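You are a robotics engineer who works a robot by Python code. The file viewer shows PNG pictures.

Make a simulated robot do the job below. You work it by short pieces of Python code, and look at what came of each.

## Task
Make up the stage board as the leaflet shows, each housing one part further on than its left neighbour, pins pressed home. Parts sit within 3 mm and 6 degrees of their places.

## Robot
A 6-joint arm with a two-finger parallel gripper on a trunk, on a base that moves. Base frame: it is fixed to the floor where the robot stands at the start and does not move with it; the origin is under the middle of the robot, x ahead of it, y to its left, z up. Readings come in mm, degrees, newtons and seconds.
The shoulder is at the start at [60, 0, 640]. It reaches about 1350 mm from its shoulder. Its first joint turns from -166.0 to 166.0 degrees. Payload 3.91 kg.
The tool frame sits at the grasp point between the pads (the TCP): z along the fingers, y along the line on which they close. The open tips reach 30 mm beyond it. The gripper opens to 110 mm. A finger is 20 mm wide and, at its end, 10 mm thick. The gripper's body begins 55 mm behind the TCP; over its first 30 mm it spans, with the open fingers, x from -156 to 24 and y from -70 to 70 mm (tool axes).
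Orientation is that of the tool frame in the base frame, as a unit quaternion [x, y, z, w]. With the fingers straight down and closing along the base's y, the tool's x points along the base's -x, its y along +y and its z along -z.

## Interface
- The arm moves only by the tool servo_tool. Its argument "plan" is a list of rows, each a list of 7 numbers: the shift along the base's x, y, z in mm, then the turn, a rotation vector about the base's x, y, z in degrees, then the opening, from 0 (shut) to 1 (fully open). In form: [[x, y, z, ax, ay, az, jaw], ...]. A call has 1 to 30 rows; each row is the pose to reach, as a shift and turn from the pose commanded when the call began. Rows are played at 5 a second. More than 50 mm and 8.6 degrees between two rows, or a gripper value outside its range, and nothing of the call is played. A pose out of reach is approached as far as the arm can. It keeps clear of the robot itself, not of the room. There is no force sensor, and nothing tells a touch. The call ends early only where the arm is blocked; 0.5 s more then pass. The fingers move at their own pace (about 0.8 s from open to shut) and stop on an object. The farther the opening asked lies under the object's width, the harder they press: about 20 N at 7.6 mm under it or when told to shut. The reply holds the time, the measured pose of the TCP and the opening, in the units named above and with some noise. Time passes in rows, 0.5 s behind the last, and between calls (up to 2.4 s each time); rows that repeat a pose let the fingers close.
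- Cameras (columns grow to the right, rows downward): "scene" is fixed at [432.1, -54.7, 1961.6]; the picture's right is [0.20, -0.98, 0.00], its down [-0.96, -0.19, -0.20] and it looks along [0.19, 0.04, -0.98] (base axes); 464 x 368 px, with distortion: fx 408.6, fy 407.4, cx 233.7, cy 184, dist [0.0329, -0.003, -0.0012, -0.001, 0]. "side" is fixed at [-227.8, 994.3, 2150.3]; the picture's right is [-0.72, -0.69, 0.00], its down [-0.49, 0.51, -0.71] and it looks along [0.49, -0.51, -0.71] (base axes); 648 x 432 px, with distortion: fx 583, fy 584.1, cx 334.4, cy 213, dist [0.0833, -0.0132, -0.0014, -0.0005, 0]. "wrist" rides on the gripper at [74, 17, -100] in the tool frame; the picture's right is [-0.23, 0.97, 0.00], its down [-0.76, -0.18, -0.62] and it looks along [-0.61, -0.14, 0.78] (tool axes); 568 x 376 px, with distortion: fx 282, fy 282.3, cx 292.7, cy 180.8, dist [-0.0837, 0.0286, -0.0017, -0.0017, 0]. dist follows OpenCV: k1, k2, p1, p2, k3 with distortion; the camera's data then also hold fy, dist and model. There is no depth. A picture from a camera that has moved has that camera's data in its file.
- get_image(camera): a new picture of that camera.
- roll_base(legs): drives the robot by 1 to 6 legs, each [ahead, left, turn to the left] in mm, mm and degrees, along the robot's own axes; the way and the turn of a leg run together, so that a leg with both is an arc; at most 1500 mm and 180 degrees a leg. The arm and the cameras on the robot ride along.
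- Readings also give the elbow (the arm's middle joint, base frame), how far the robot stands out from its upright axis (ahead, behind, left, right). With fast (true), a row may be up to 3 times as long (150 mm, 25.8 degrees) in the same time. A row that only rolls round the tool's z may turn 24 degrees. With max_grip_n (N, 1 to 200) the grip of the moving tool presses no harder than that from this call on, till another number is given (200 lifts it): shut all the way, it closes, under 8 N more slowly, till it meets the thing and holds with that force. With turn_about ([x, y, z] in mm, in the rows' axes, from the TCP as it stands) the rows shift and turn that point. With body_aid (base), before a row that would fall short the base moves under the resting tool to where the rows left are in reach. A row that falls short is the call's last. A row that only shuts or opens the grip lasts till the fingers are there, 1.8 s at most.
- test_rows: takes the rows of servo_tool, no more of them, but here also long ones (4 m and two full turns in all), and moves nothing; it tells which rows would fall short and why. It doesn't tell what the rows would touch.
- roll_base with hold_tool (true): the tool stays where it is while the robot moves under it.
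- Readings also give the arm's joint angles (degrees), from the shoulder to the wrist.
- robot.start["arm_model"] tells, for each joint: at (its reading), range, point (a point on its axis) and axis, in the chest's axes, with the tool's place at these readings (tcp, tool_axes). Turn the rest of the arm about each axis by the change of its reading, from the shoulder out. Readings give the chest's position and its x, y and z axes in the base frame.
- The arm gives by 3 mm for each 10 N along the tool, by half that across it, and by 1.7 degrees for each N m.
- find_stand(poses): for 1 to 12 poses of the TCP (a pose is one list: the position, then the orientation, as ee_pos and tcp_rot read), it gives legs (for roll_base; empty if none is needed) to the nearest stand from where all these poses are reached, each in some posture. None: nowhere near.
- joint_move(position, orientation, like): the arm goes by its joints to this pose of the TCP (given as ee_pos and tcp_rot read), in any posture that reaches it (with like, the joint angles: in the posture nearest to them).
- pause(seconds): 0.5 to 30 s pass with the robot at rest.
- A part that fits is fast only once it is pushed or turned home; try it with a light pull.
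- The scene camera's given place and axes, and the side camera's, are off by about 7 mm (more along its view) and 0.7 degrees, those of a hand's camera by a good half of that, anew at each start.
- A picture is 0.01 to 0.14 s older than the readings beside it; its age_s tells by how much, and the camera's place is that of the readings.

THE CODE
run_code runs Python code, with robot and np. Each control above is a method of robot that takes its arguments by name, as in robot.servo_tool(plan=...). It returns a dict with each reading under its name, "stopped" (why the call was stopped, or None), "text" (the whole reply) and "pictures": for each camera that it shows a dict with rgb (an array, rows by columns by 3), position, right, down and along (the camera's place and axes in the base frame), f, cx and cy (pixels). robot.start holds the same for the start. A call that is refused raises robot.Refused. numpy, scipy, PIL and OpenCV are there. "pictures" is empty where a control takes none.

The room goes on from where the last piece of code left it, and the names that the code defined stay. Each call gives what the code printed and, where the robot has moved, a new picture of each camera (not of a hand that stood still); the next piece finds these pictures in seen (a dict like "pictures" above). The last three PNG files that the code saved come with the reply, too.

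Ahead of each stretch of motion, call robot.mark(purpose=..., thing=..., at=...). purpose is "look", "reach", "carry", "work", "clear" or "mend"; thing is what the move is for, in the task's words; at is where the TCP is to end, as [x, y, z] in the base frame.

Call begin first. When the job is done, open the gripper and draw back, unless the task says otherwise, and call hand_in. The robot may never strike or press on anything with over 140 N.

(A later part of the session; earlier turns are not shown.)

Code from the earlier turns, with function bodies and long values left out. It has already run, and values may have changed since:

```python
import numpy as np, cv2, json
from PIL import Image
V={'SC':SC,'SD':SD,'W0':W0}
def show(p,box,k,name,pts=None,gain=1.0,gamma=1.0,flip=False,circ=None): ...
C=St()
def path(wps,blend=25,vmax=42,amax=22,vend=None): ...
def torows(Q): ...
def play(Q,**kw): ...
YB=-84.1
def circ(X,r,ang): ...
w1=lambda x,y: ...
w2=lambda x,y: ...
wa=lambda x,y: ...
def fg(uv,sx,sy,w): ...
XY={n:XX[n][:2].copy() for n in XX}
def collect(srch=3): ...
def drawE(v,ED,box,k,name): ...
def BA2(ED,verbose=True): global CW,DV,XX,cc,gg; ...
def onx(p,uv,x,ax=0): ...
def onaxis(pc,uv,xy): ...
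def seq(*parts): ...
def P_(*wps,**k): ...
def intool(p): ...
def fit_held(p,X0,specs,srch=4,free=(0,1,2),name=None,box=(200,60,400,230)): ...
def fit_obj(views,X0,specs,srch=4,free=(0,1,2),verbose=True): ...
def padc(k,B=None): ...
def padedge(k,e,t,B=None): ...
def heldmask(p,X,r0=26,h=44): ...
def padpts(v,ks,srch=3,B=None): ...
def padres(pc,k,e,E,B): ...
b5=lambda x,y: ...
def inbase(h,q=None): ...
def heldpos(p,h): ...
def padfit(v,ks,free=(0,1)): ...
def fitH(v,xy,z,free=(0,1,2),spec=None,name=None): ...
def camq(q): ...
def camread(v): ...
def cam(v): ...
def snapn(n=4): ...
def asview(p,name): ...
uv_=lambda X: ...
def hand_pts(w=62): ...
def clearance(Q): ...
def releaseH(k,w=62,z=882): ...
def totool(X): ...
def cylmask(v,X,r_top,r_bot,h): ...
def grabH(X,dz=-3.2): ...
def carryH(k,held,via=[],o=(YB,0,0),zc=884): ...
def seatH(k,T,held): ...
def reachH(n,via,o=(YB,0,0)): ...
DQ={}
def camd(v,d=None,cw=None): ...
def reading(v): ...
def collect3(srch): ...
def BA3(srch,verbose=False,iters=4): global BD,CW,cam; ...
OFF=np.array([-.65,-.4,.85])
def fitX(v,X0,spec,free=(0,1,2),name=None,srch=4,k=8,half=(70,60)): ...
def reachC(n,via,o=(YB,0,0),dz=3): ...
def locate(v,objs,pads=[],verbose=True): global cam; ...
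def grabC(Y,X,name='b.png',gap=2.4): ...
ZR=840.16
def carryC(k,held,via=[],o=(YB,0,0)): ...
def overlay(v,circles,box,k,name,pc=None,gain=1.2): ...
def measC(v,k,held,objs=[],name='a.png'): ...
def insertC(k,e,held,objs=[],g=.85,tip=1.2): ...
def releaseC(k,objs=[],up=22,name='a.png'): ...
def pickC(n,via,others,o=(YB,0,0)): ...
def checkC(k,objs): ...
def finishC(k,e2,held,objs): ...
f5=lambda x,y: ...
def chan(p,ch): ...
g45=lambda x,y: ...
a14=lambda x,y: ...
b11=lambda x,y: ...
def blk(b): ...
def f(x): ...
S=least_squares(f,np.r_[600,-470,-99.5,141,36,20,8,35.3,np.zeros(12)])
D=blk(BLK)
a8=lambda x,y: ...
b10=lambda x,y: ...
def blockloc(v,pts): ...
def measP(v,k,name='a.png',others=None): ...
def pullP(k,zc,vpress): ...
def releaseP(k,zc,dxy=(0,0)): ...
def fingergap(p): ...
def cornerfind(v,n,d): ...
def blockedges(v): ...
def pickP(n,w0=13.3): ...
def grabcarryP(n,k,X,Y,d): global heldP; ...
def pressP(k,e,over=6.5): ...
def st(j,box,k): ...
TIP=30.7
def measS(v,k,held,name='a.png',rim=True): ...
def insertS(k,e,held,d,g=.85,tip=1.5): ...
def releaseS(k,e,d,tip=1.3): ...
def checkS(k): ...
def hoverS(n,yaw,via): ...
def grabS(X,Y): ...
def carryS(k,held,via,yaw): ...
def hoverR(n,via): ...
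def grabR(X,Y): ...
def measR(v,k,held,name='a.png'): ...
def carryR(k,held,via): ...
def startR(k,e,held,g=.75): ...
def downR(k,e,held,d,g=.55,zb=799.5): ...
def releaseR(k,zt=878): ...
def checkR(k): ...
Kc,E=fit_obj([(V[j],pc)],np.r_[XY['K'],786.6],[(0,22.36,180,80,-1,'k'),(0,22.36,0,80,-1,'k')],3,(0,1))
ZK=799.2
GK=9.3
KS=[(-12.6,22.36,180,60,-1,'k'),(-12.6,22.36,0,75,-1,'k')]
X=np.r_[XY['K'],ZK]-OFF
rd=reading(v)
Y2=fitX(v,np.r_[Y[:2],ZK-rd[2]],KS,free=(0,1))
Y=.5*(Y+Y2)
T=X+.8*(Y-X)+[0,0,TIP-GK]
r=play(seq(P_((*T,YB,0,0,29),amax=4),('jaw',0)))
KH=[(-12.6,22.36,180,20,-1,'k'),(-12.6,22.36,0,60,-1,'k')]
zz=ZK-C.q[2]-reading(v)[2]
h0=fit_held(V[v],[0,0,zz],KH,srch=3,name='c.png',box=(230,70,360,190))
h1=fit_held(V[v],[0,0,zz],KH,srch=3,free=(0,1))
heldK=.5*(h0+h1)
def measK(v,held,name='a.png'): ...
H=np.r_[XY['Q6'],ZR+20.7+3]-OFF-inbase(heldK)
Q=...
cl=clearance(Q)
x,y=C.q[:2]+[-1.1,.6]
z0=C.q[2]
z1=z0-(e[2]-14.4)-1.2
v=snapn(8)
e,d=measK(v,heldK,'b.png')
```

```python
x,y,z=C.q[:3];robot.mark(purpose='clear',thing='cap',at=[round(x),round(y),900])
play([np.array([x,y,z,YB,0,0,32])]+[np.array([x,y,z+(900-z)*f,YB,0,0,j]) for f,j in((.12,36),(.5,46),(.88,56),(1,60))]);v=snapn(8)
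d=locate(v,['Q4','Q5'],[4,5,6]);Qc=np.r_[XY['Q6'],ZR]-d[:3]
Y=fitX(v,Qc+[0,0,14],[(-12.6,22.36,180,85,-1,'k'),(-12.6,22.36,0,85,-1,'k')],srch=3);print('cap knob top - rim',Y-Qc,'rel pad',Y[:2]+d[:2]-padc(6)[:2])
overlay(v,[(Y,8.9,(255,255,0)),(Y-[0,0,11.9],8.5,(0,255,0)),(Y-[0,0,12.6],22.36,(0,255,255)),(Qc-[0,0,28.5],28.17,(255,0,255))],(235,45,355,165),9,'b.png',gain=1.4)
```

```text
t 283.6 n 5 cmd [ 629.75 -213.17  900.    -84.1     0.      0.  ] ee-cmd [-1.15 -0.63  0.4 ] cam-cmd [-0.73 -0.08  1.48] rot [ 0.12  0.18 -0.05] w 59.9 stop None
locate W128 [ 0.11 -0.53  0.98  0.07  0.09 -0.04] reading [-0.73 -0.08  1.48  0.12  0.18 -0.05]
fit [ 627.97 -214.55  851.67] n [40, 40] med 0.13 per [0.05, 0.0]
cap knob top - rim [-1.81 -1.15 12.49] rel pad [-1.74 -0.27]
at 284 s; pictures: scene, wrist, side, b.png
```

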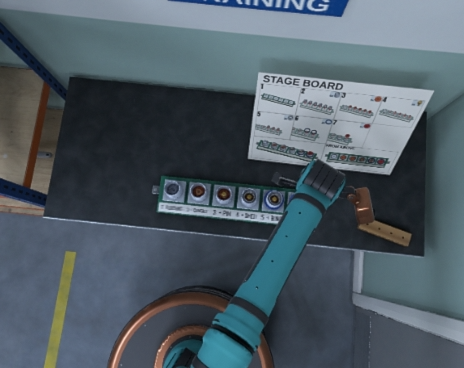

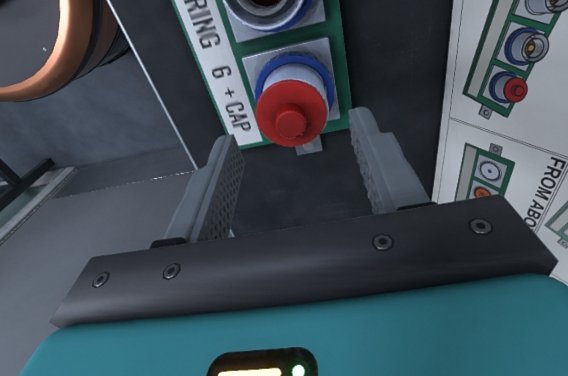

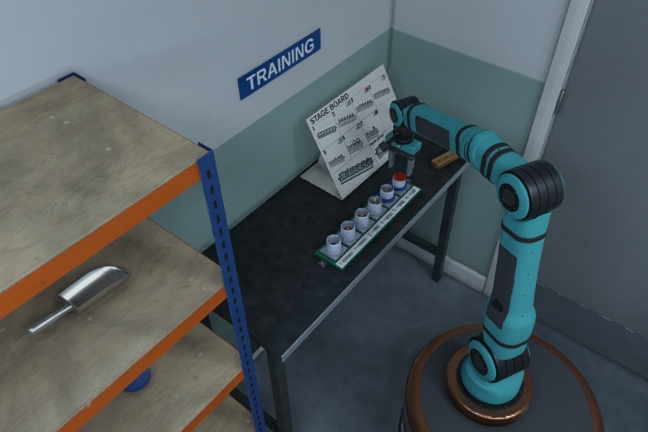

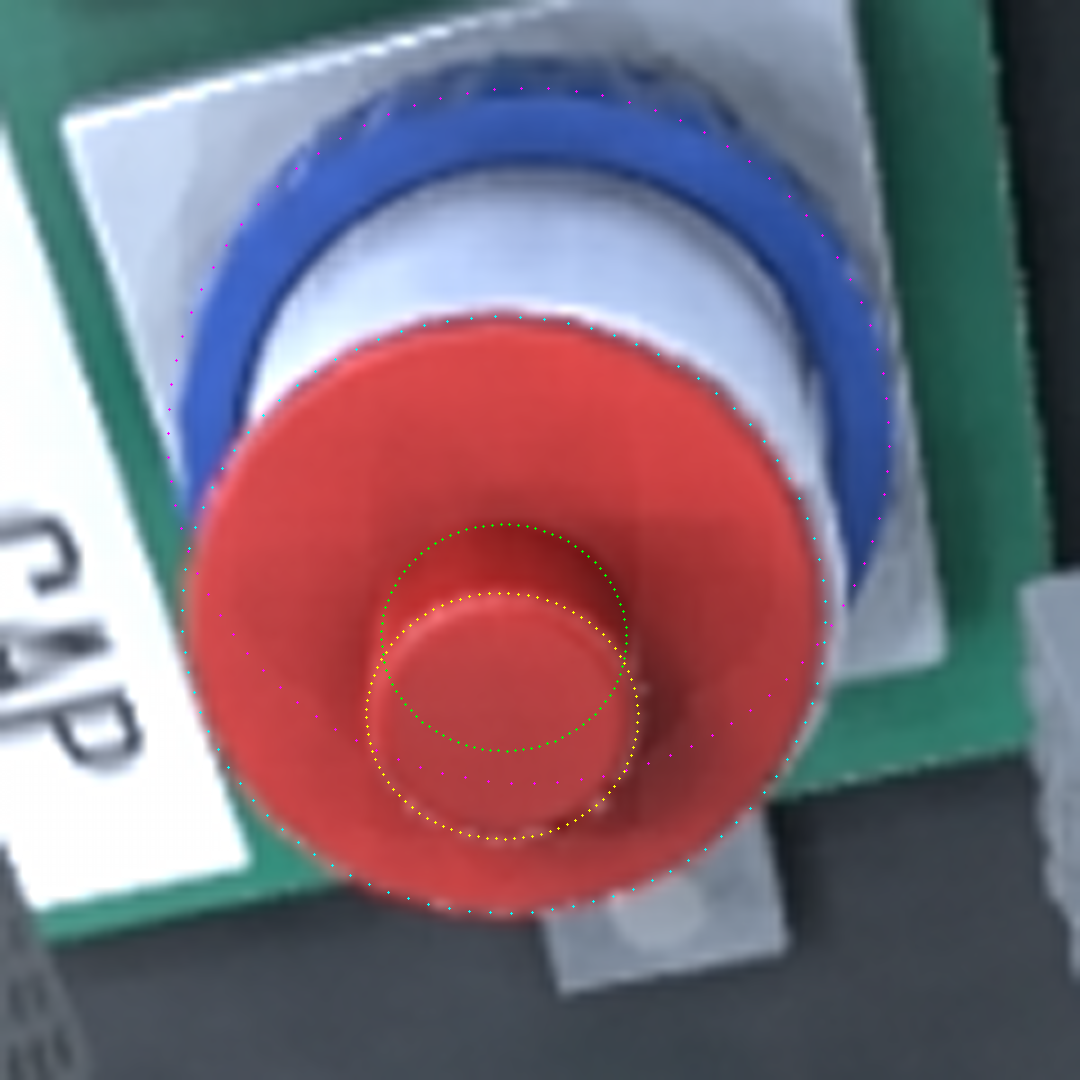

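```python
v=snapn(16);d=locate(v,['Q4','Q5'],[4,5,6]);Qc=np.r_[XY['Q6'],ZR]-d[:3]
Y=fitX(v,Qc+[-1.7,-.4,14],[(-12.6,22.2,180,85,-1,'k'),(-12.6,22.2,0,85,-1,'k')],srch=3,free=(0,1));print('cap - rim map',Y-Qc,'rel pad',Y[:2]+d[:2]-padc(6)[:2])
overlay(v,[(Qc,21.82,(0,255,0)),(Qc-[0,0,15],21.82,(0,255,0)),(Qc-[0,0,28.5],21.82,(0,255,0)),(Y-[0,0,12.6],22.2,(0,255,255)),(Y,8.7,(255,255,0))],(240,50,345,155),11,'b.png',gain=1.2)
Image.fromarray(np.hstack([show(V[j],(240,50,345,180),7,None,gain=1.2,gamma=.9) for j in('W127',v)])).save('a.png')
```

```text
locate W129 [ 0.11 -0.53  0.98  0.07  0.09 -0.04] reading [-0.73 -0.08  1.48  0.12  0.18 -0.05]
fit [ 628.06 -213.85  853.18] n [40, 40] med 0.12 per [-0.01, -0.01]
cap - rim map [-1.71 -0.46 14.  ] rel pad [-1.64  0.42]
at 284 s; pictures: b.png, a.png
```

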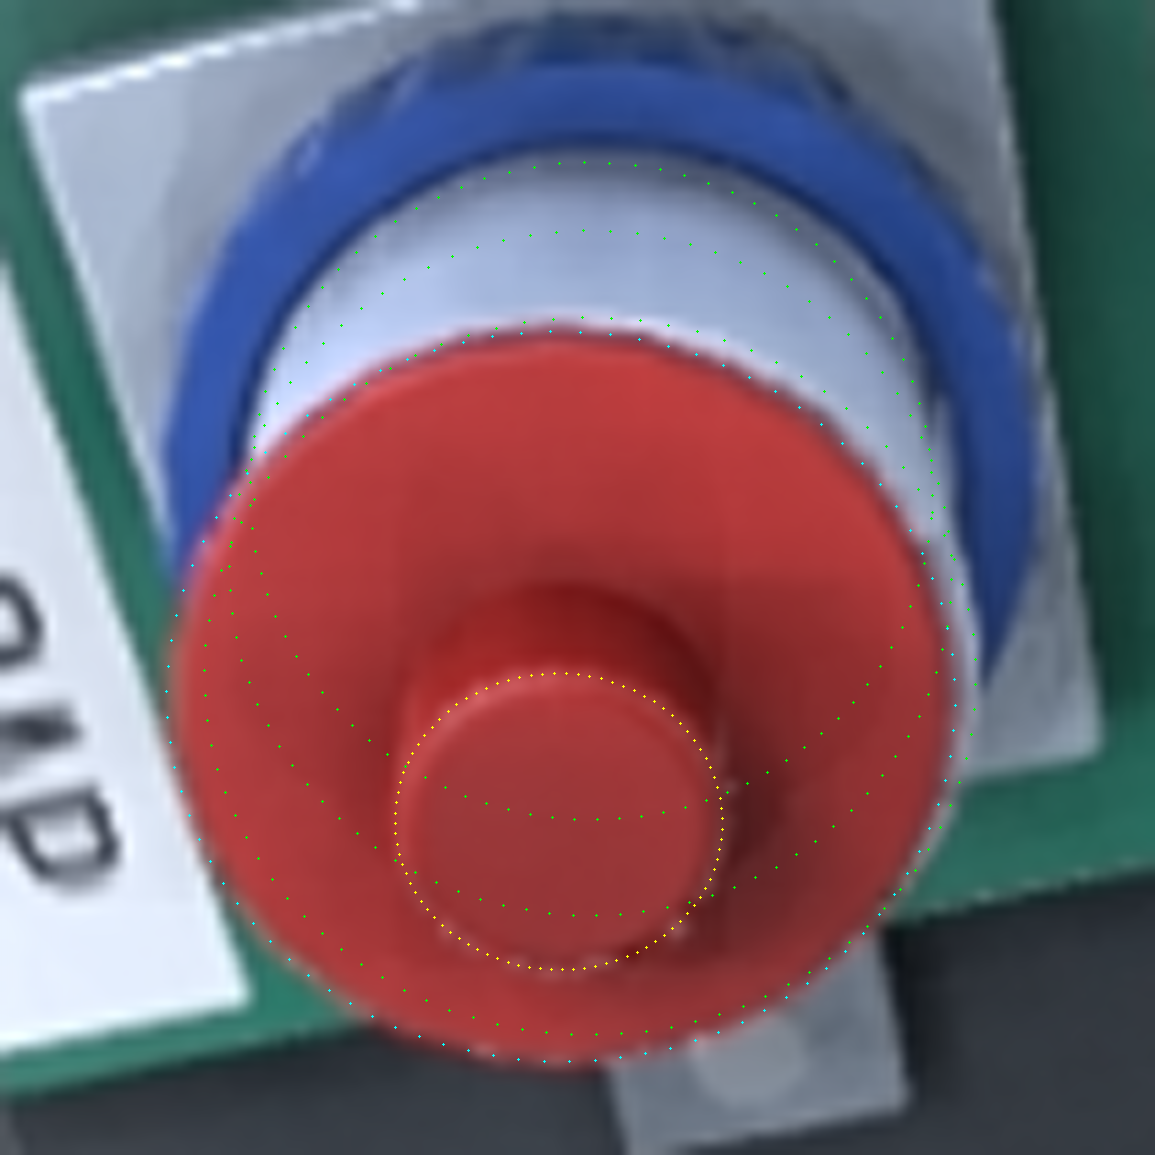

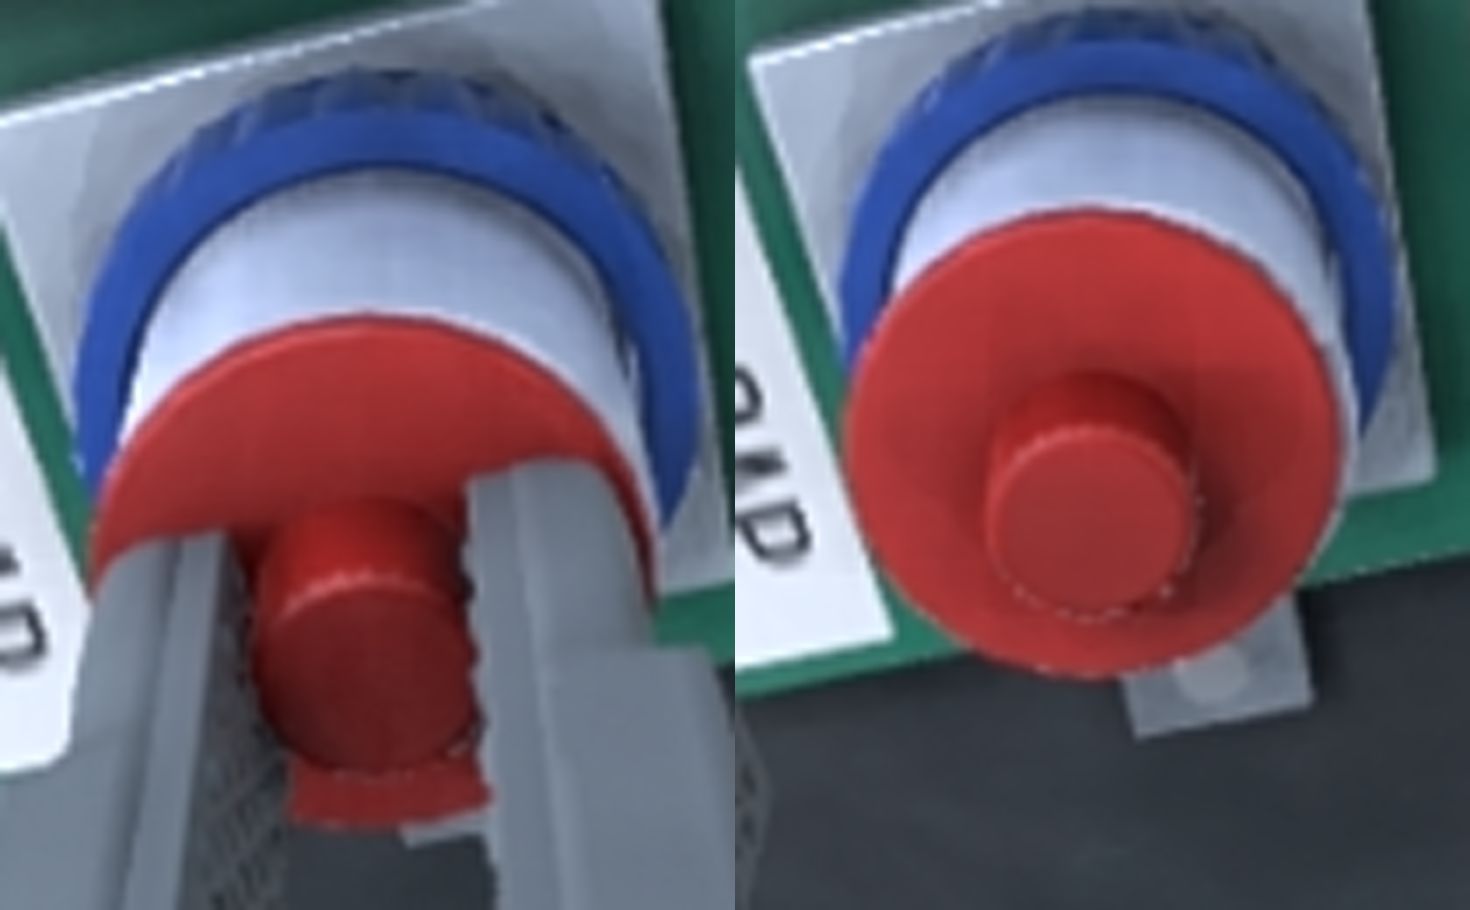

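```python
x,y,z=C.q[:3]
Q=path([(x-10,y,950,YB,0,0,85),(470,-215,1000,YB,0,0,110)],blend=30);print(clearance(Q))
t=robot.test_rows(plan=torows(Q));print(t['text'][:400])
robot.mark(purpose='clear',thing='stage board',at=[470,-215,1000])
r=play(Q)
def avg(c,n=12): return np.mean([robot.get_image(camera=c)['pictures'][c]['rgb'].astype(np.float32) for _ in range(n)],0)
S=avg('scene');D=avg('side');v=snapn(6)
Image.fromarray(show({'f32':S,'rgb':S},(140,140,330,245),8,None,gain=1.3,gamma=.9)).save('a.png')
Image.fromarray(show({'f32':D,'rgb':D},(300,155,440,280),9,None,gain=1.3,gamma=.9)).save('b.png')
```

```text
{'wall': 275, 'rack': 675, 'rwall': 227, 'leaf': 120}
every row is in reach
t 285.4 n 7 cmd [ 470.  -215.  1000.   -84.1    0.     0. ] ee-cmd [-1.7 -1.6  0. ] cam-cmd [-0.22 -0.89  1.4 ] rot [ 0.37 -0.1  -0.15] w 108.1 stop None
Traceback (most recent call last):
  File "code131", line 7, in <module>
    S=avg('scene');D=avg('side');v=snapn(6)
                                   ~~~~~^^^
  File "code21", line 11, in snapn
    NV[0]+=1;v='W%d'%NV[0];snap(v,n);return v
                           ~~~~^^^^^
  File "code8", line 41, in snap
    p,_=avg('wrist',n);p['cmd']=C.q.copy();p['width']=C.r['width'];V[name]=p;return p
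    ^^^
ValueError: too many values to unpack (expected 2)
at 285 s; pictures: scene, wrist, side
```

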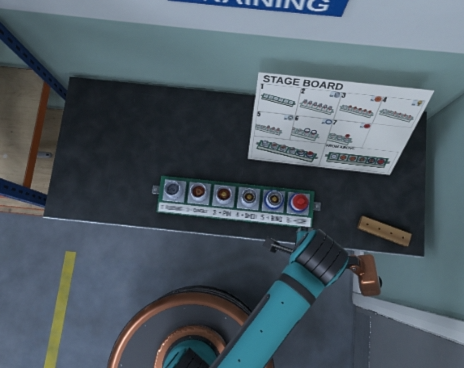

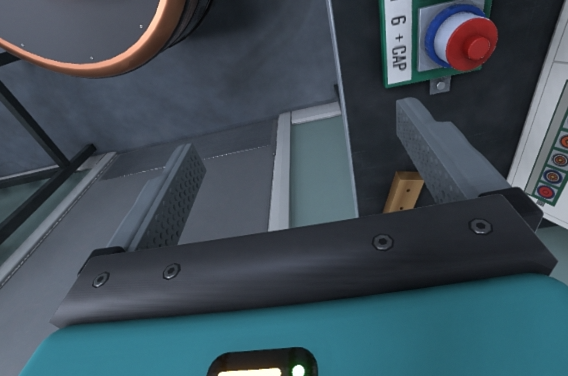

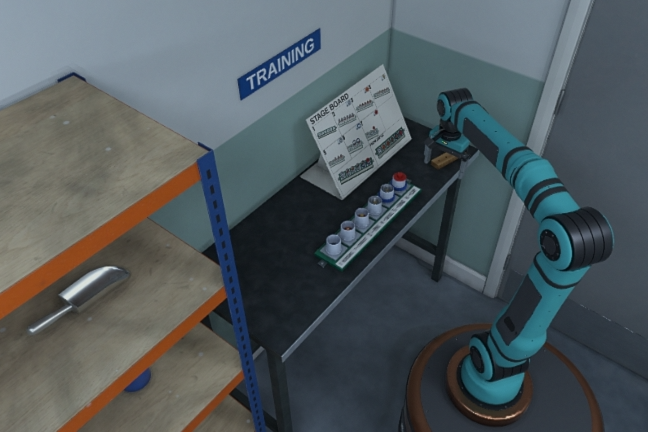

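```python
Image.fromarray(show({'f32':S,'rgb':S},(140,140,330,245),8,None,gain=1.3,gamma=.9)).save('a.png')
avg1=avg
def avg(c,n=4):
    ps=[robot.get_image(camera=c)['pictures'][c] for _ in range(n)];p=dict(ps[-1]);p['f32']=np.mean([q['rgb'].astype(np.float32) for q in ps],0);return p,None
v=snapn(10);d=locate(v,[],[6])
spec=[(-12.6,22.2,180,85,-1,'k'),(-12.6,22.2,0,85,-1,'k')]
Yk,E=fit_obj([(V['W129'],camd('W129',DQ['W129'])),(V[v],camd(v,d))],np.r_[XY['Q6']+[-1.7,-.4],ZR+14],spec,4)
print('cap knob top - rim',Yk-np.r_[XY['Q6'],ZR])
Qc=np.r_[XY['Q6'],ZR]
overlay(v,[(Qc,21.82,(0,255,0)),(Yk-[0,0,12.6],22.2,(0,255,255)),(Yk,8.7,(255,255,0)),(Qc-[0,0,28.5],28.17,(255,0,255))],(400,0,510,95),10,'b.png',pc=camd(v,d))
for k in range(1,7): print(k,(XY['Q%d'%k]-padc(k)[:2]).round(2))
```

```text
locate W131 [ 0.04 -1.27  1.32  0.21 -0.1  -0.12] reading [-0.22 -0.89  1.4   0.37 -0.1  -0.15]
fit [ 628.47 -213.72  855.68] n [40, 40, 40, 40] med 0.25 per [-0.38, -0.19, 0.12, -0.19]
cap knob top - rim [-1.42  0.21 15.52]
1 [-0.21  0.65]
2 [ 0.9  -0.45]
3 [-0.87 -0.51]
4 [-0.37 -0.97]
5 [0.69 0.44]
6 [0.07 0.88]
at 285 s; pictures: a.png, b.png
```

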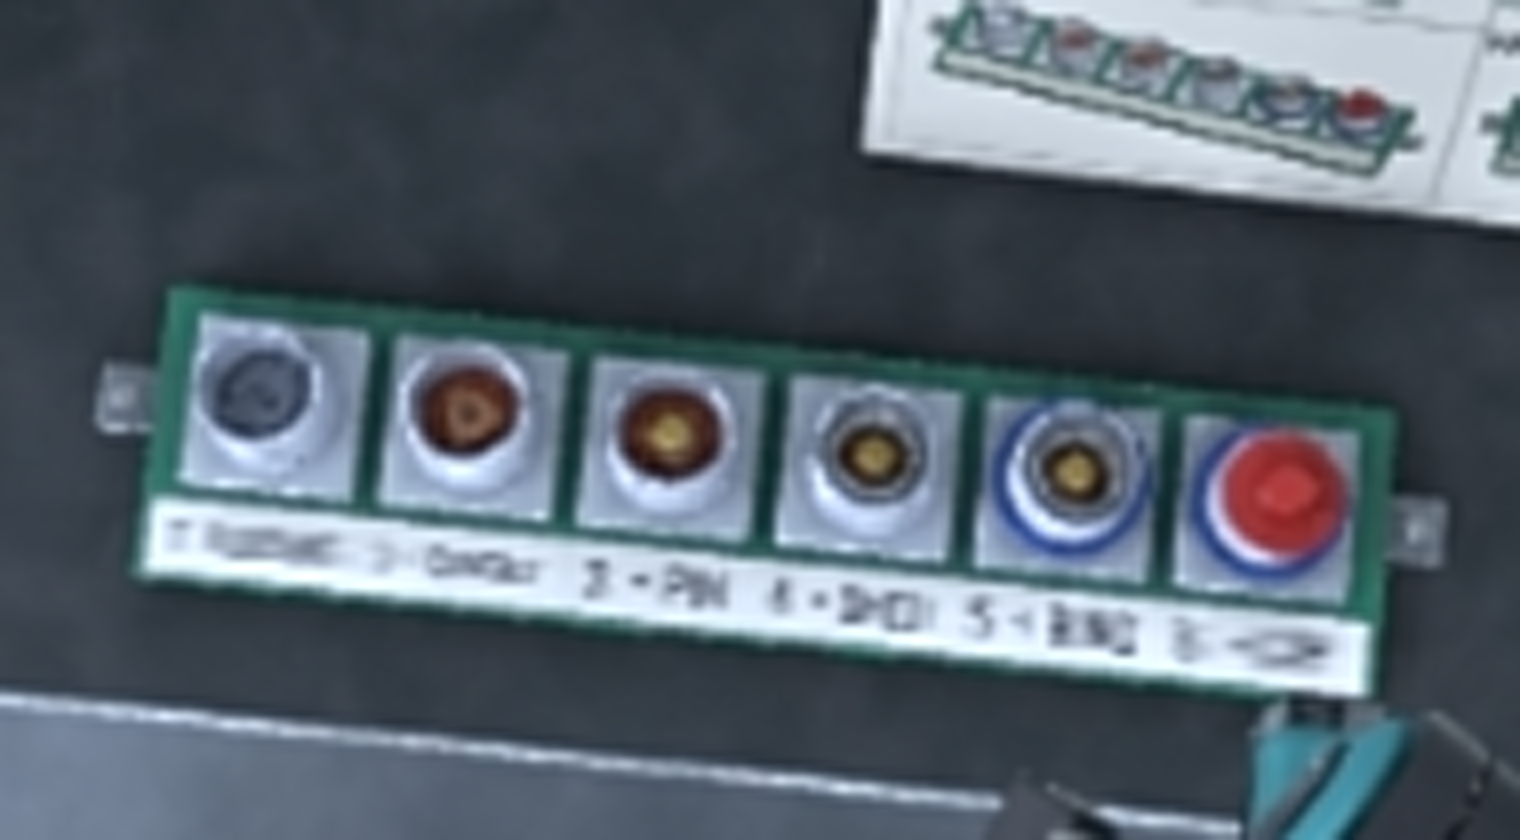

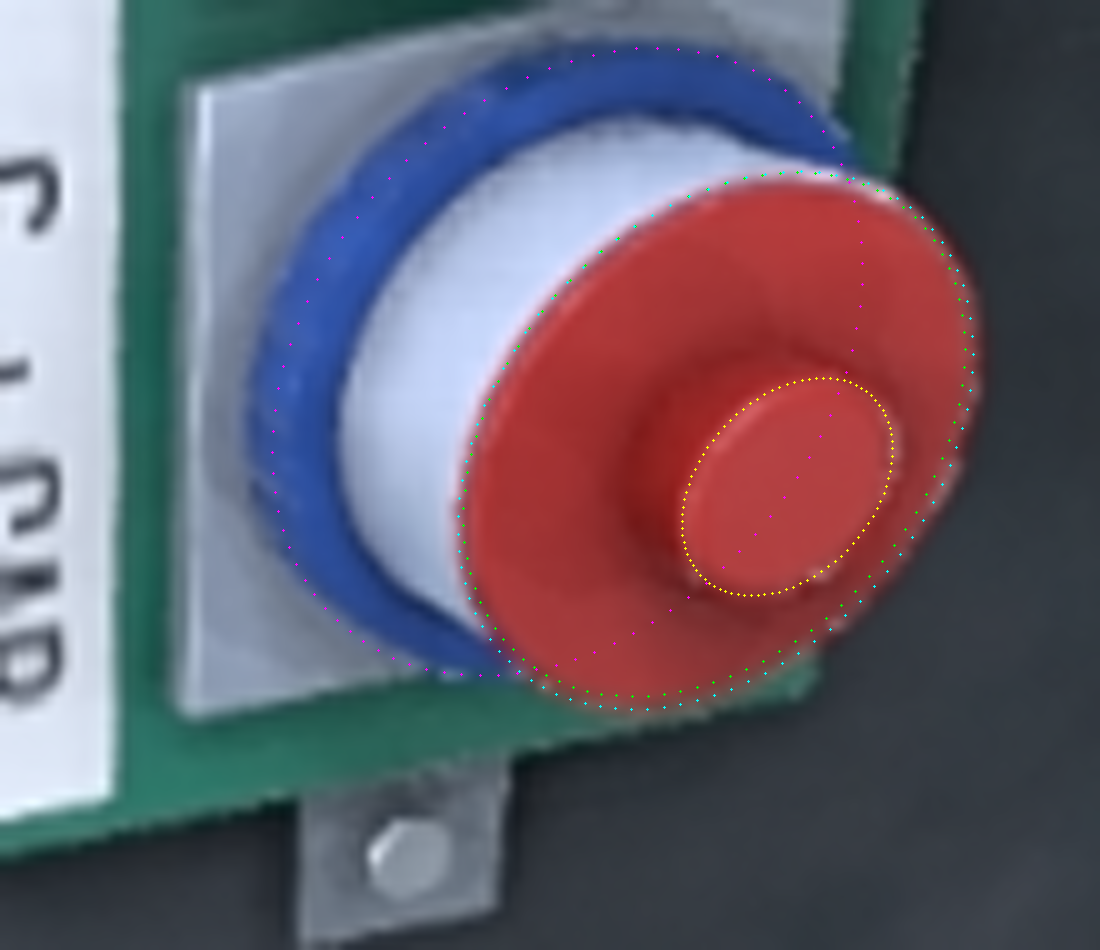

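Request:
hand_in()

```text
Handed in.
```

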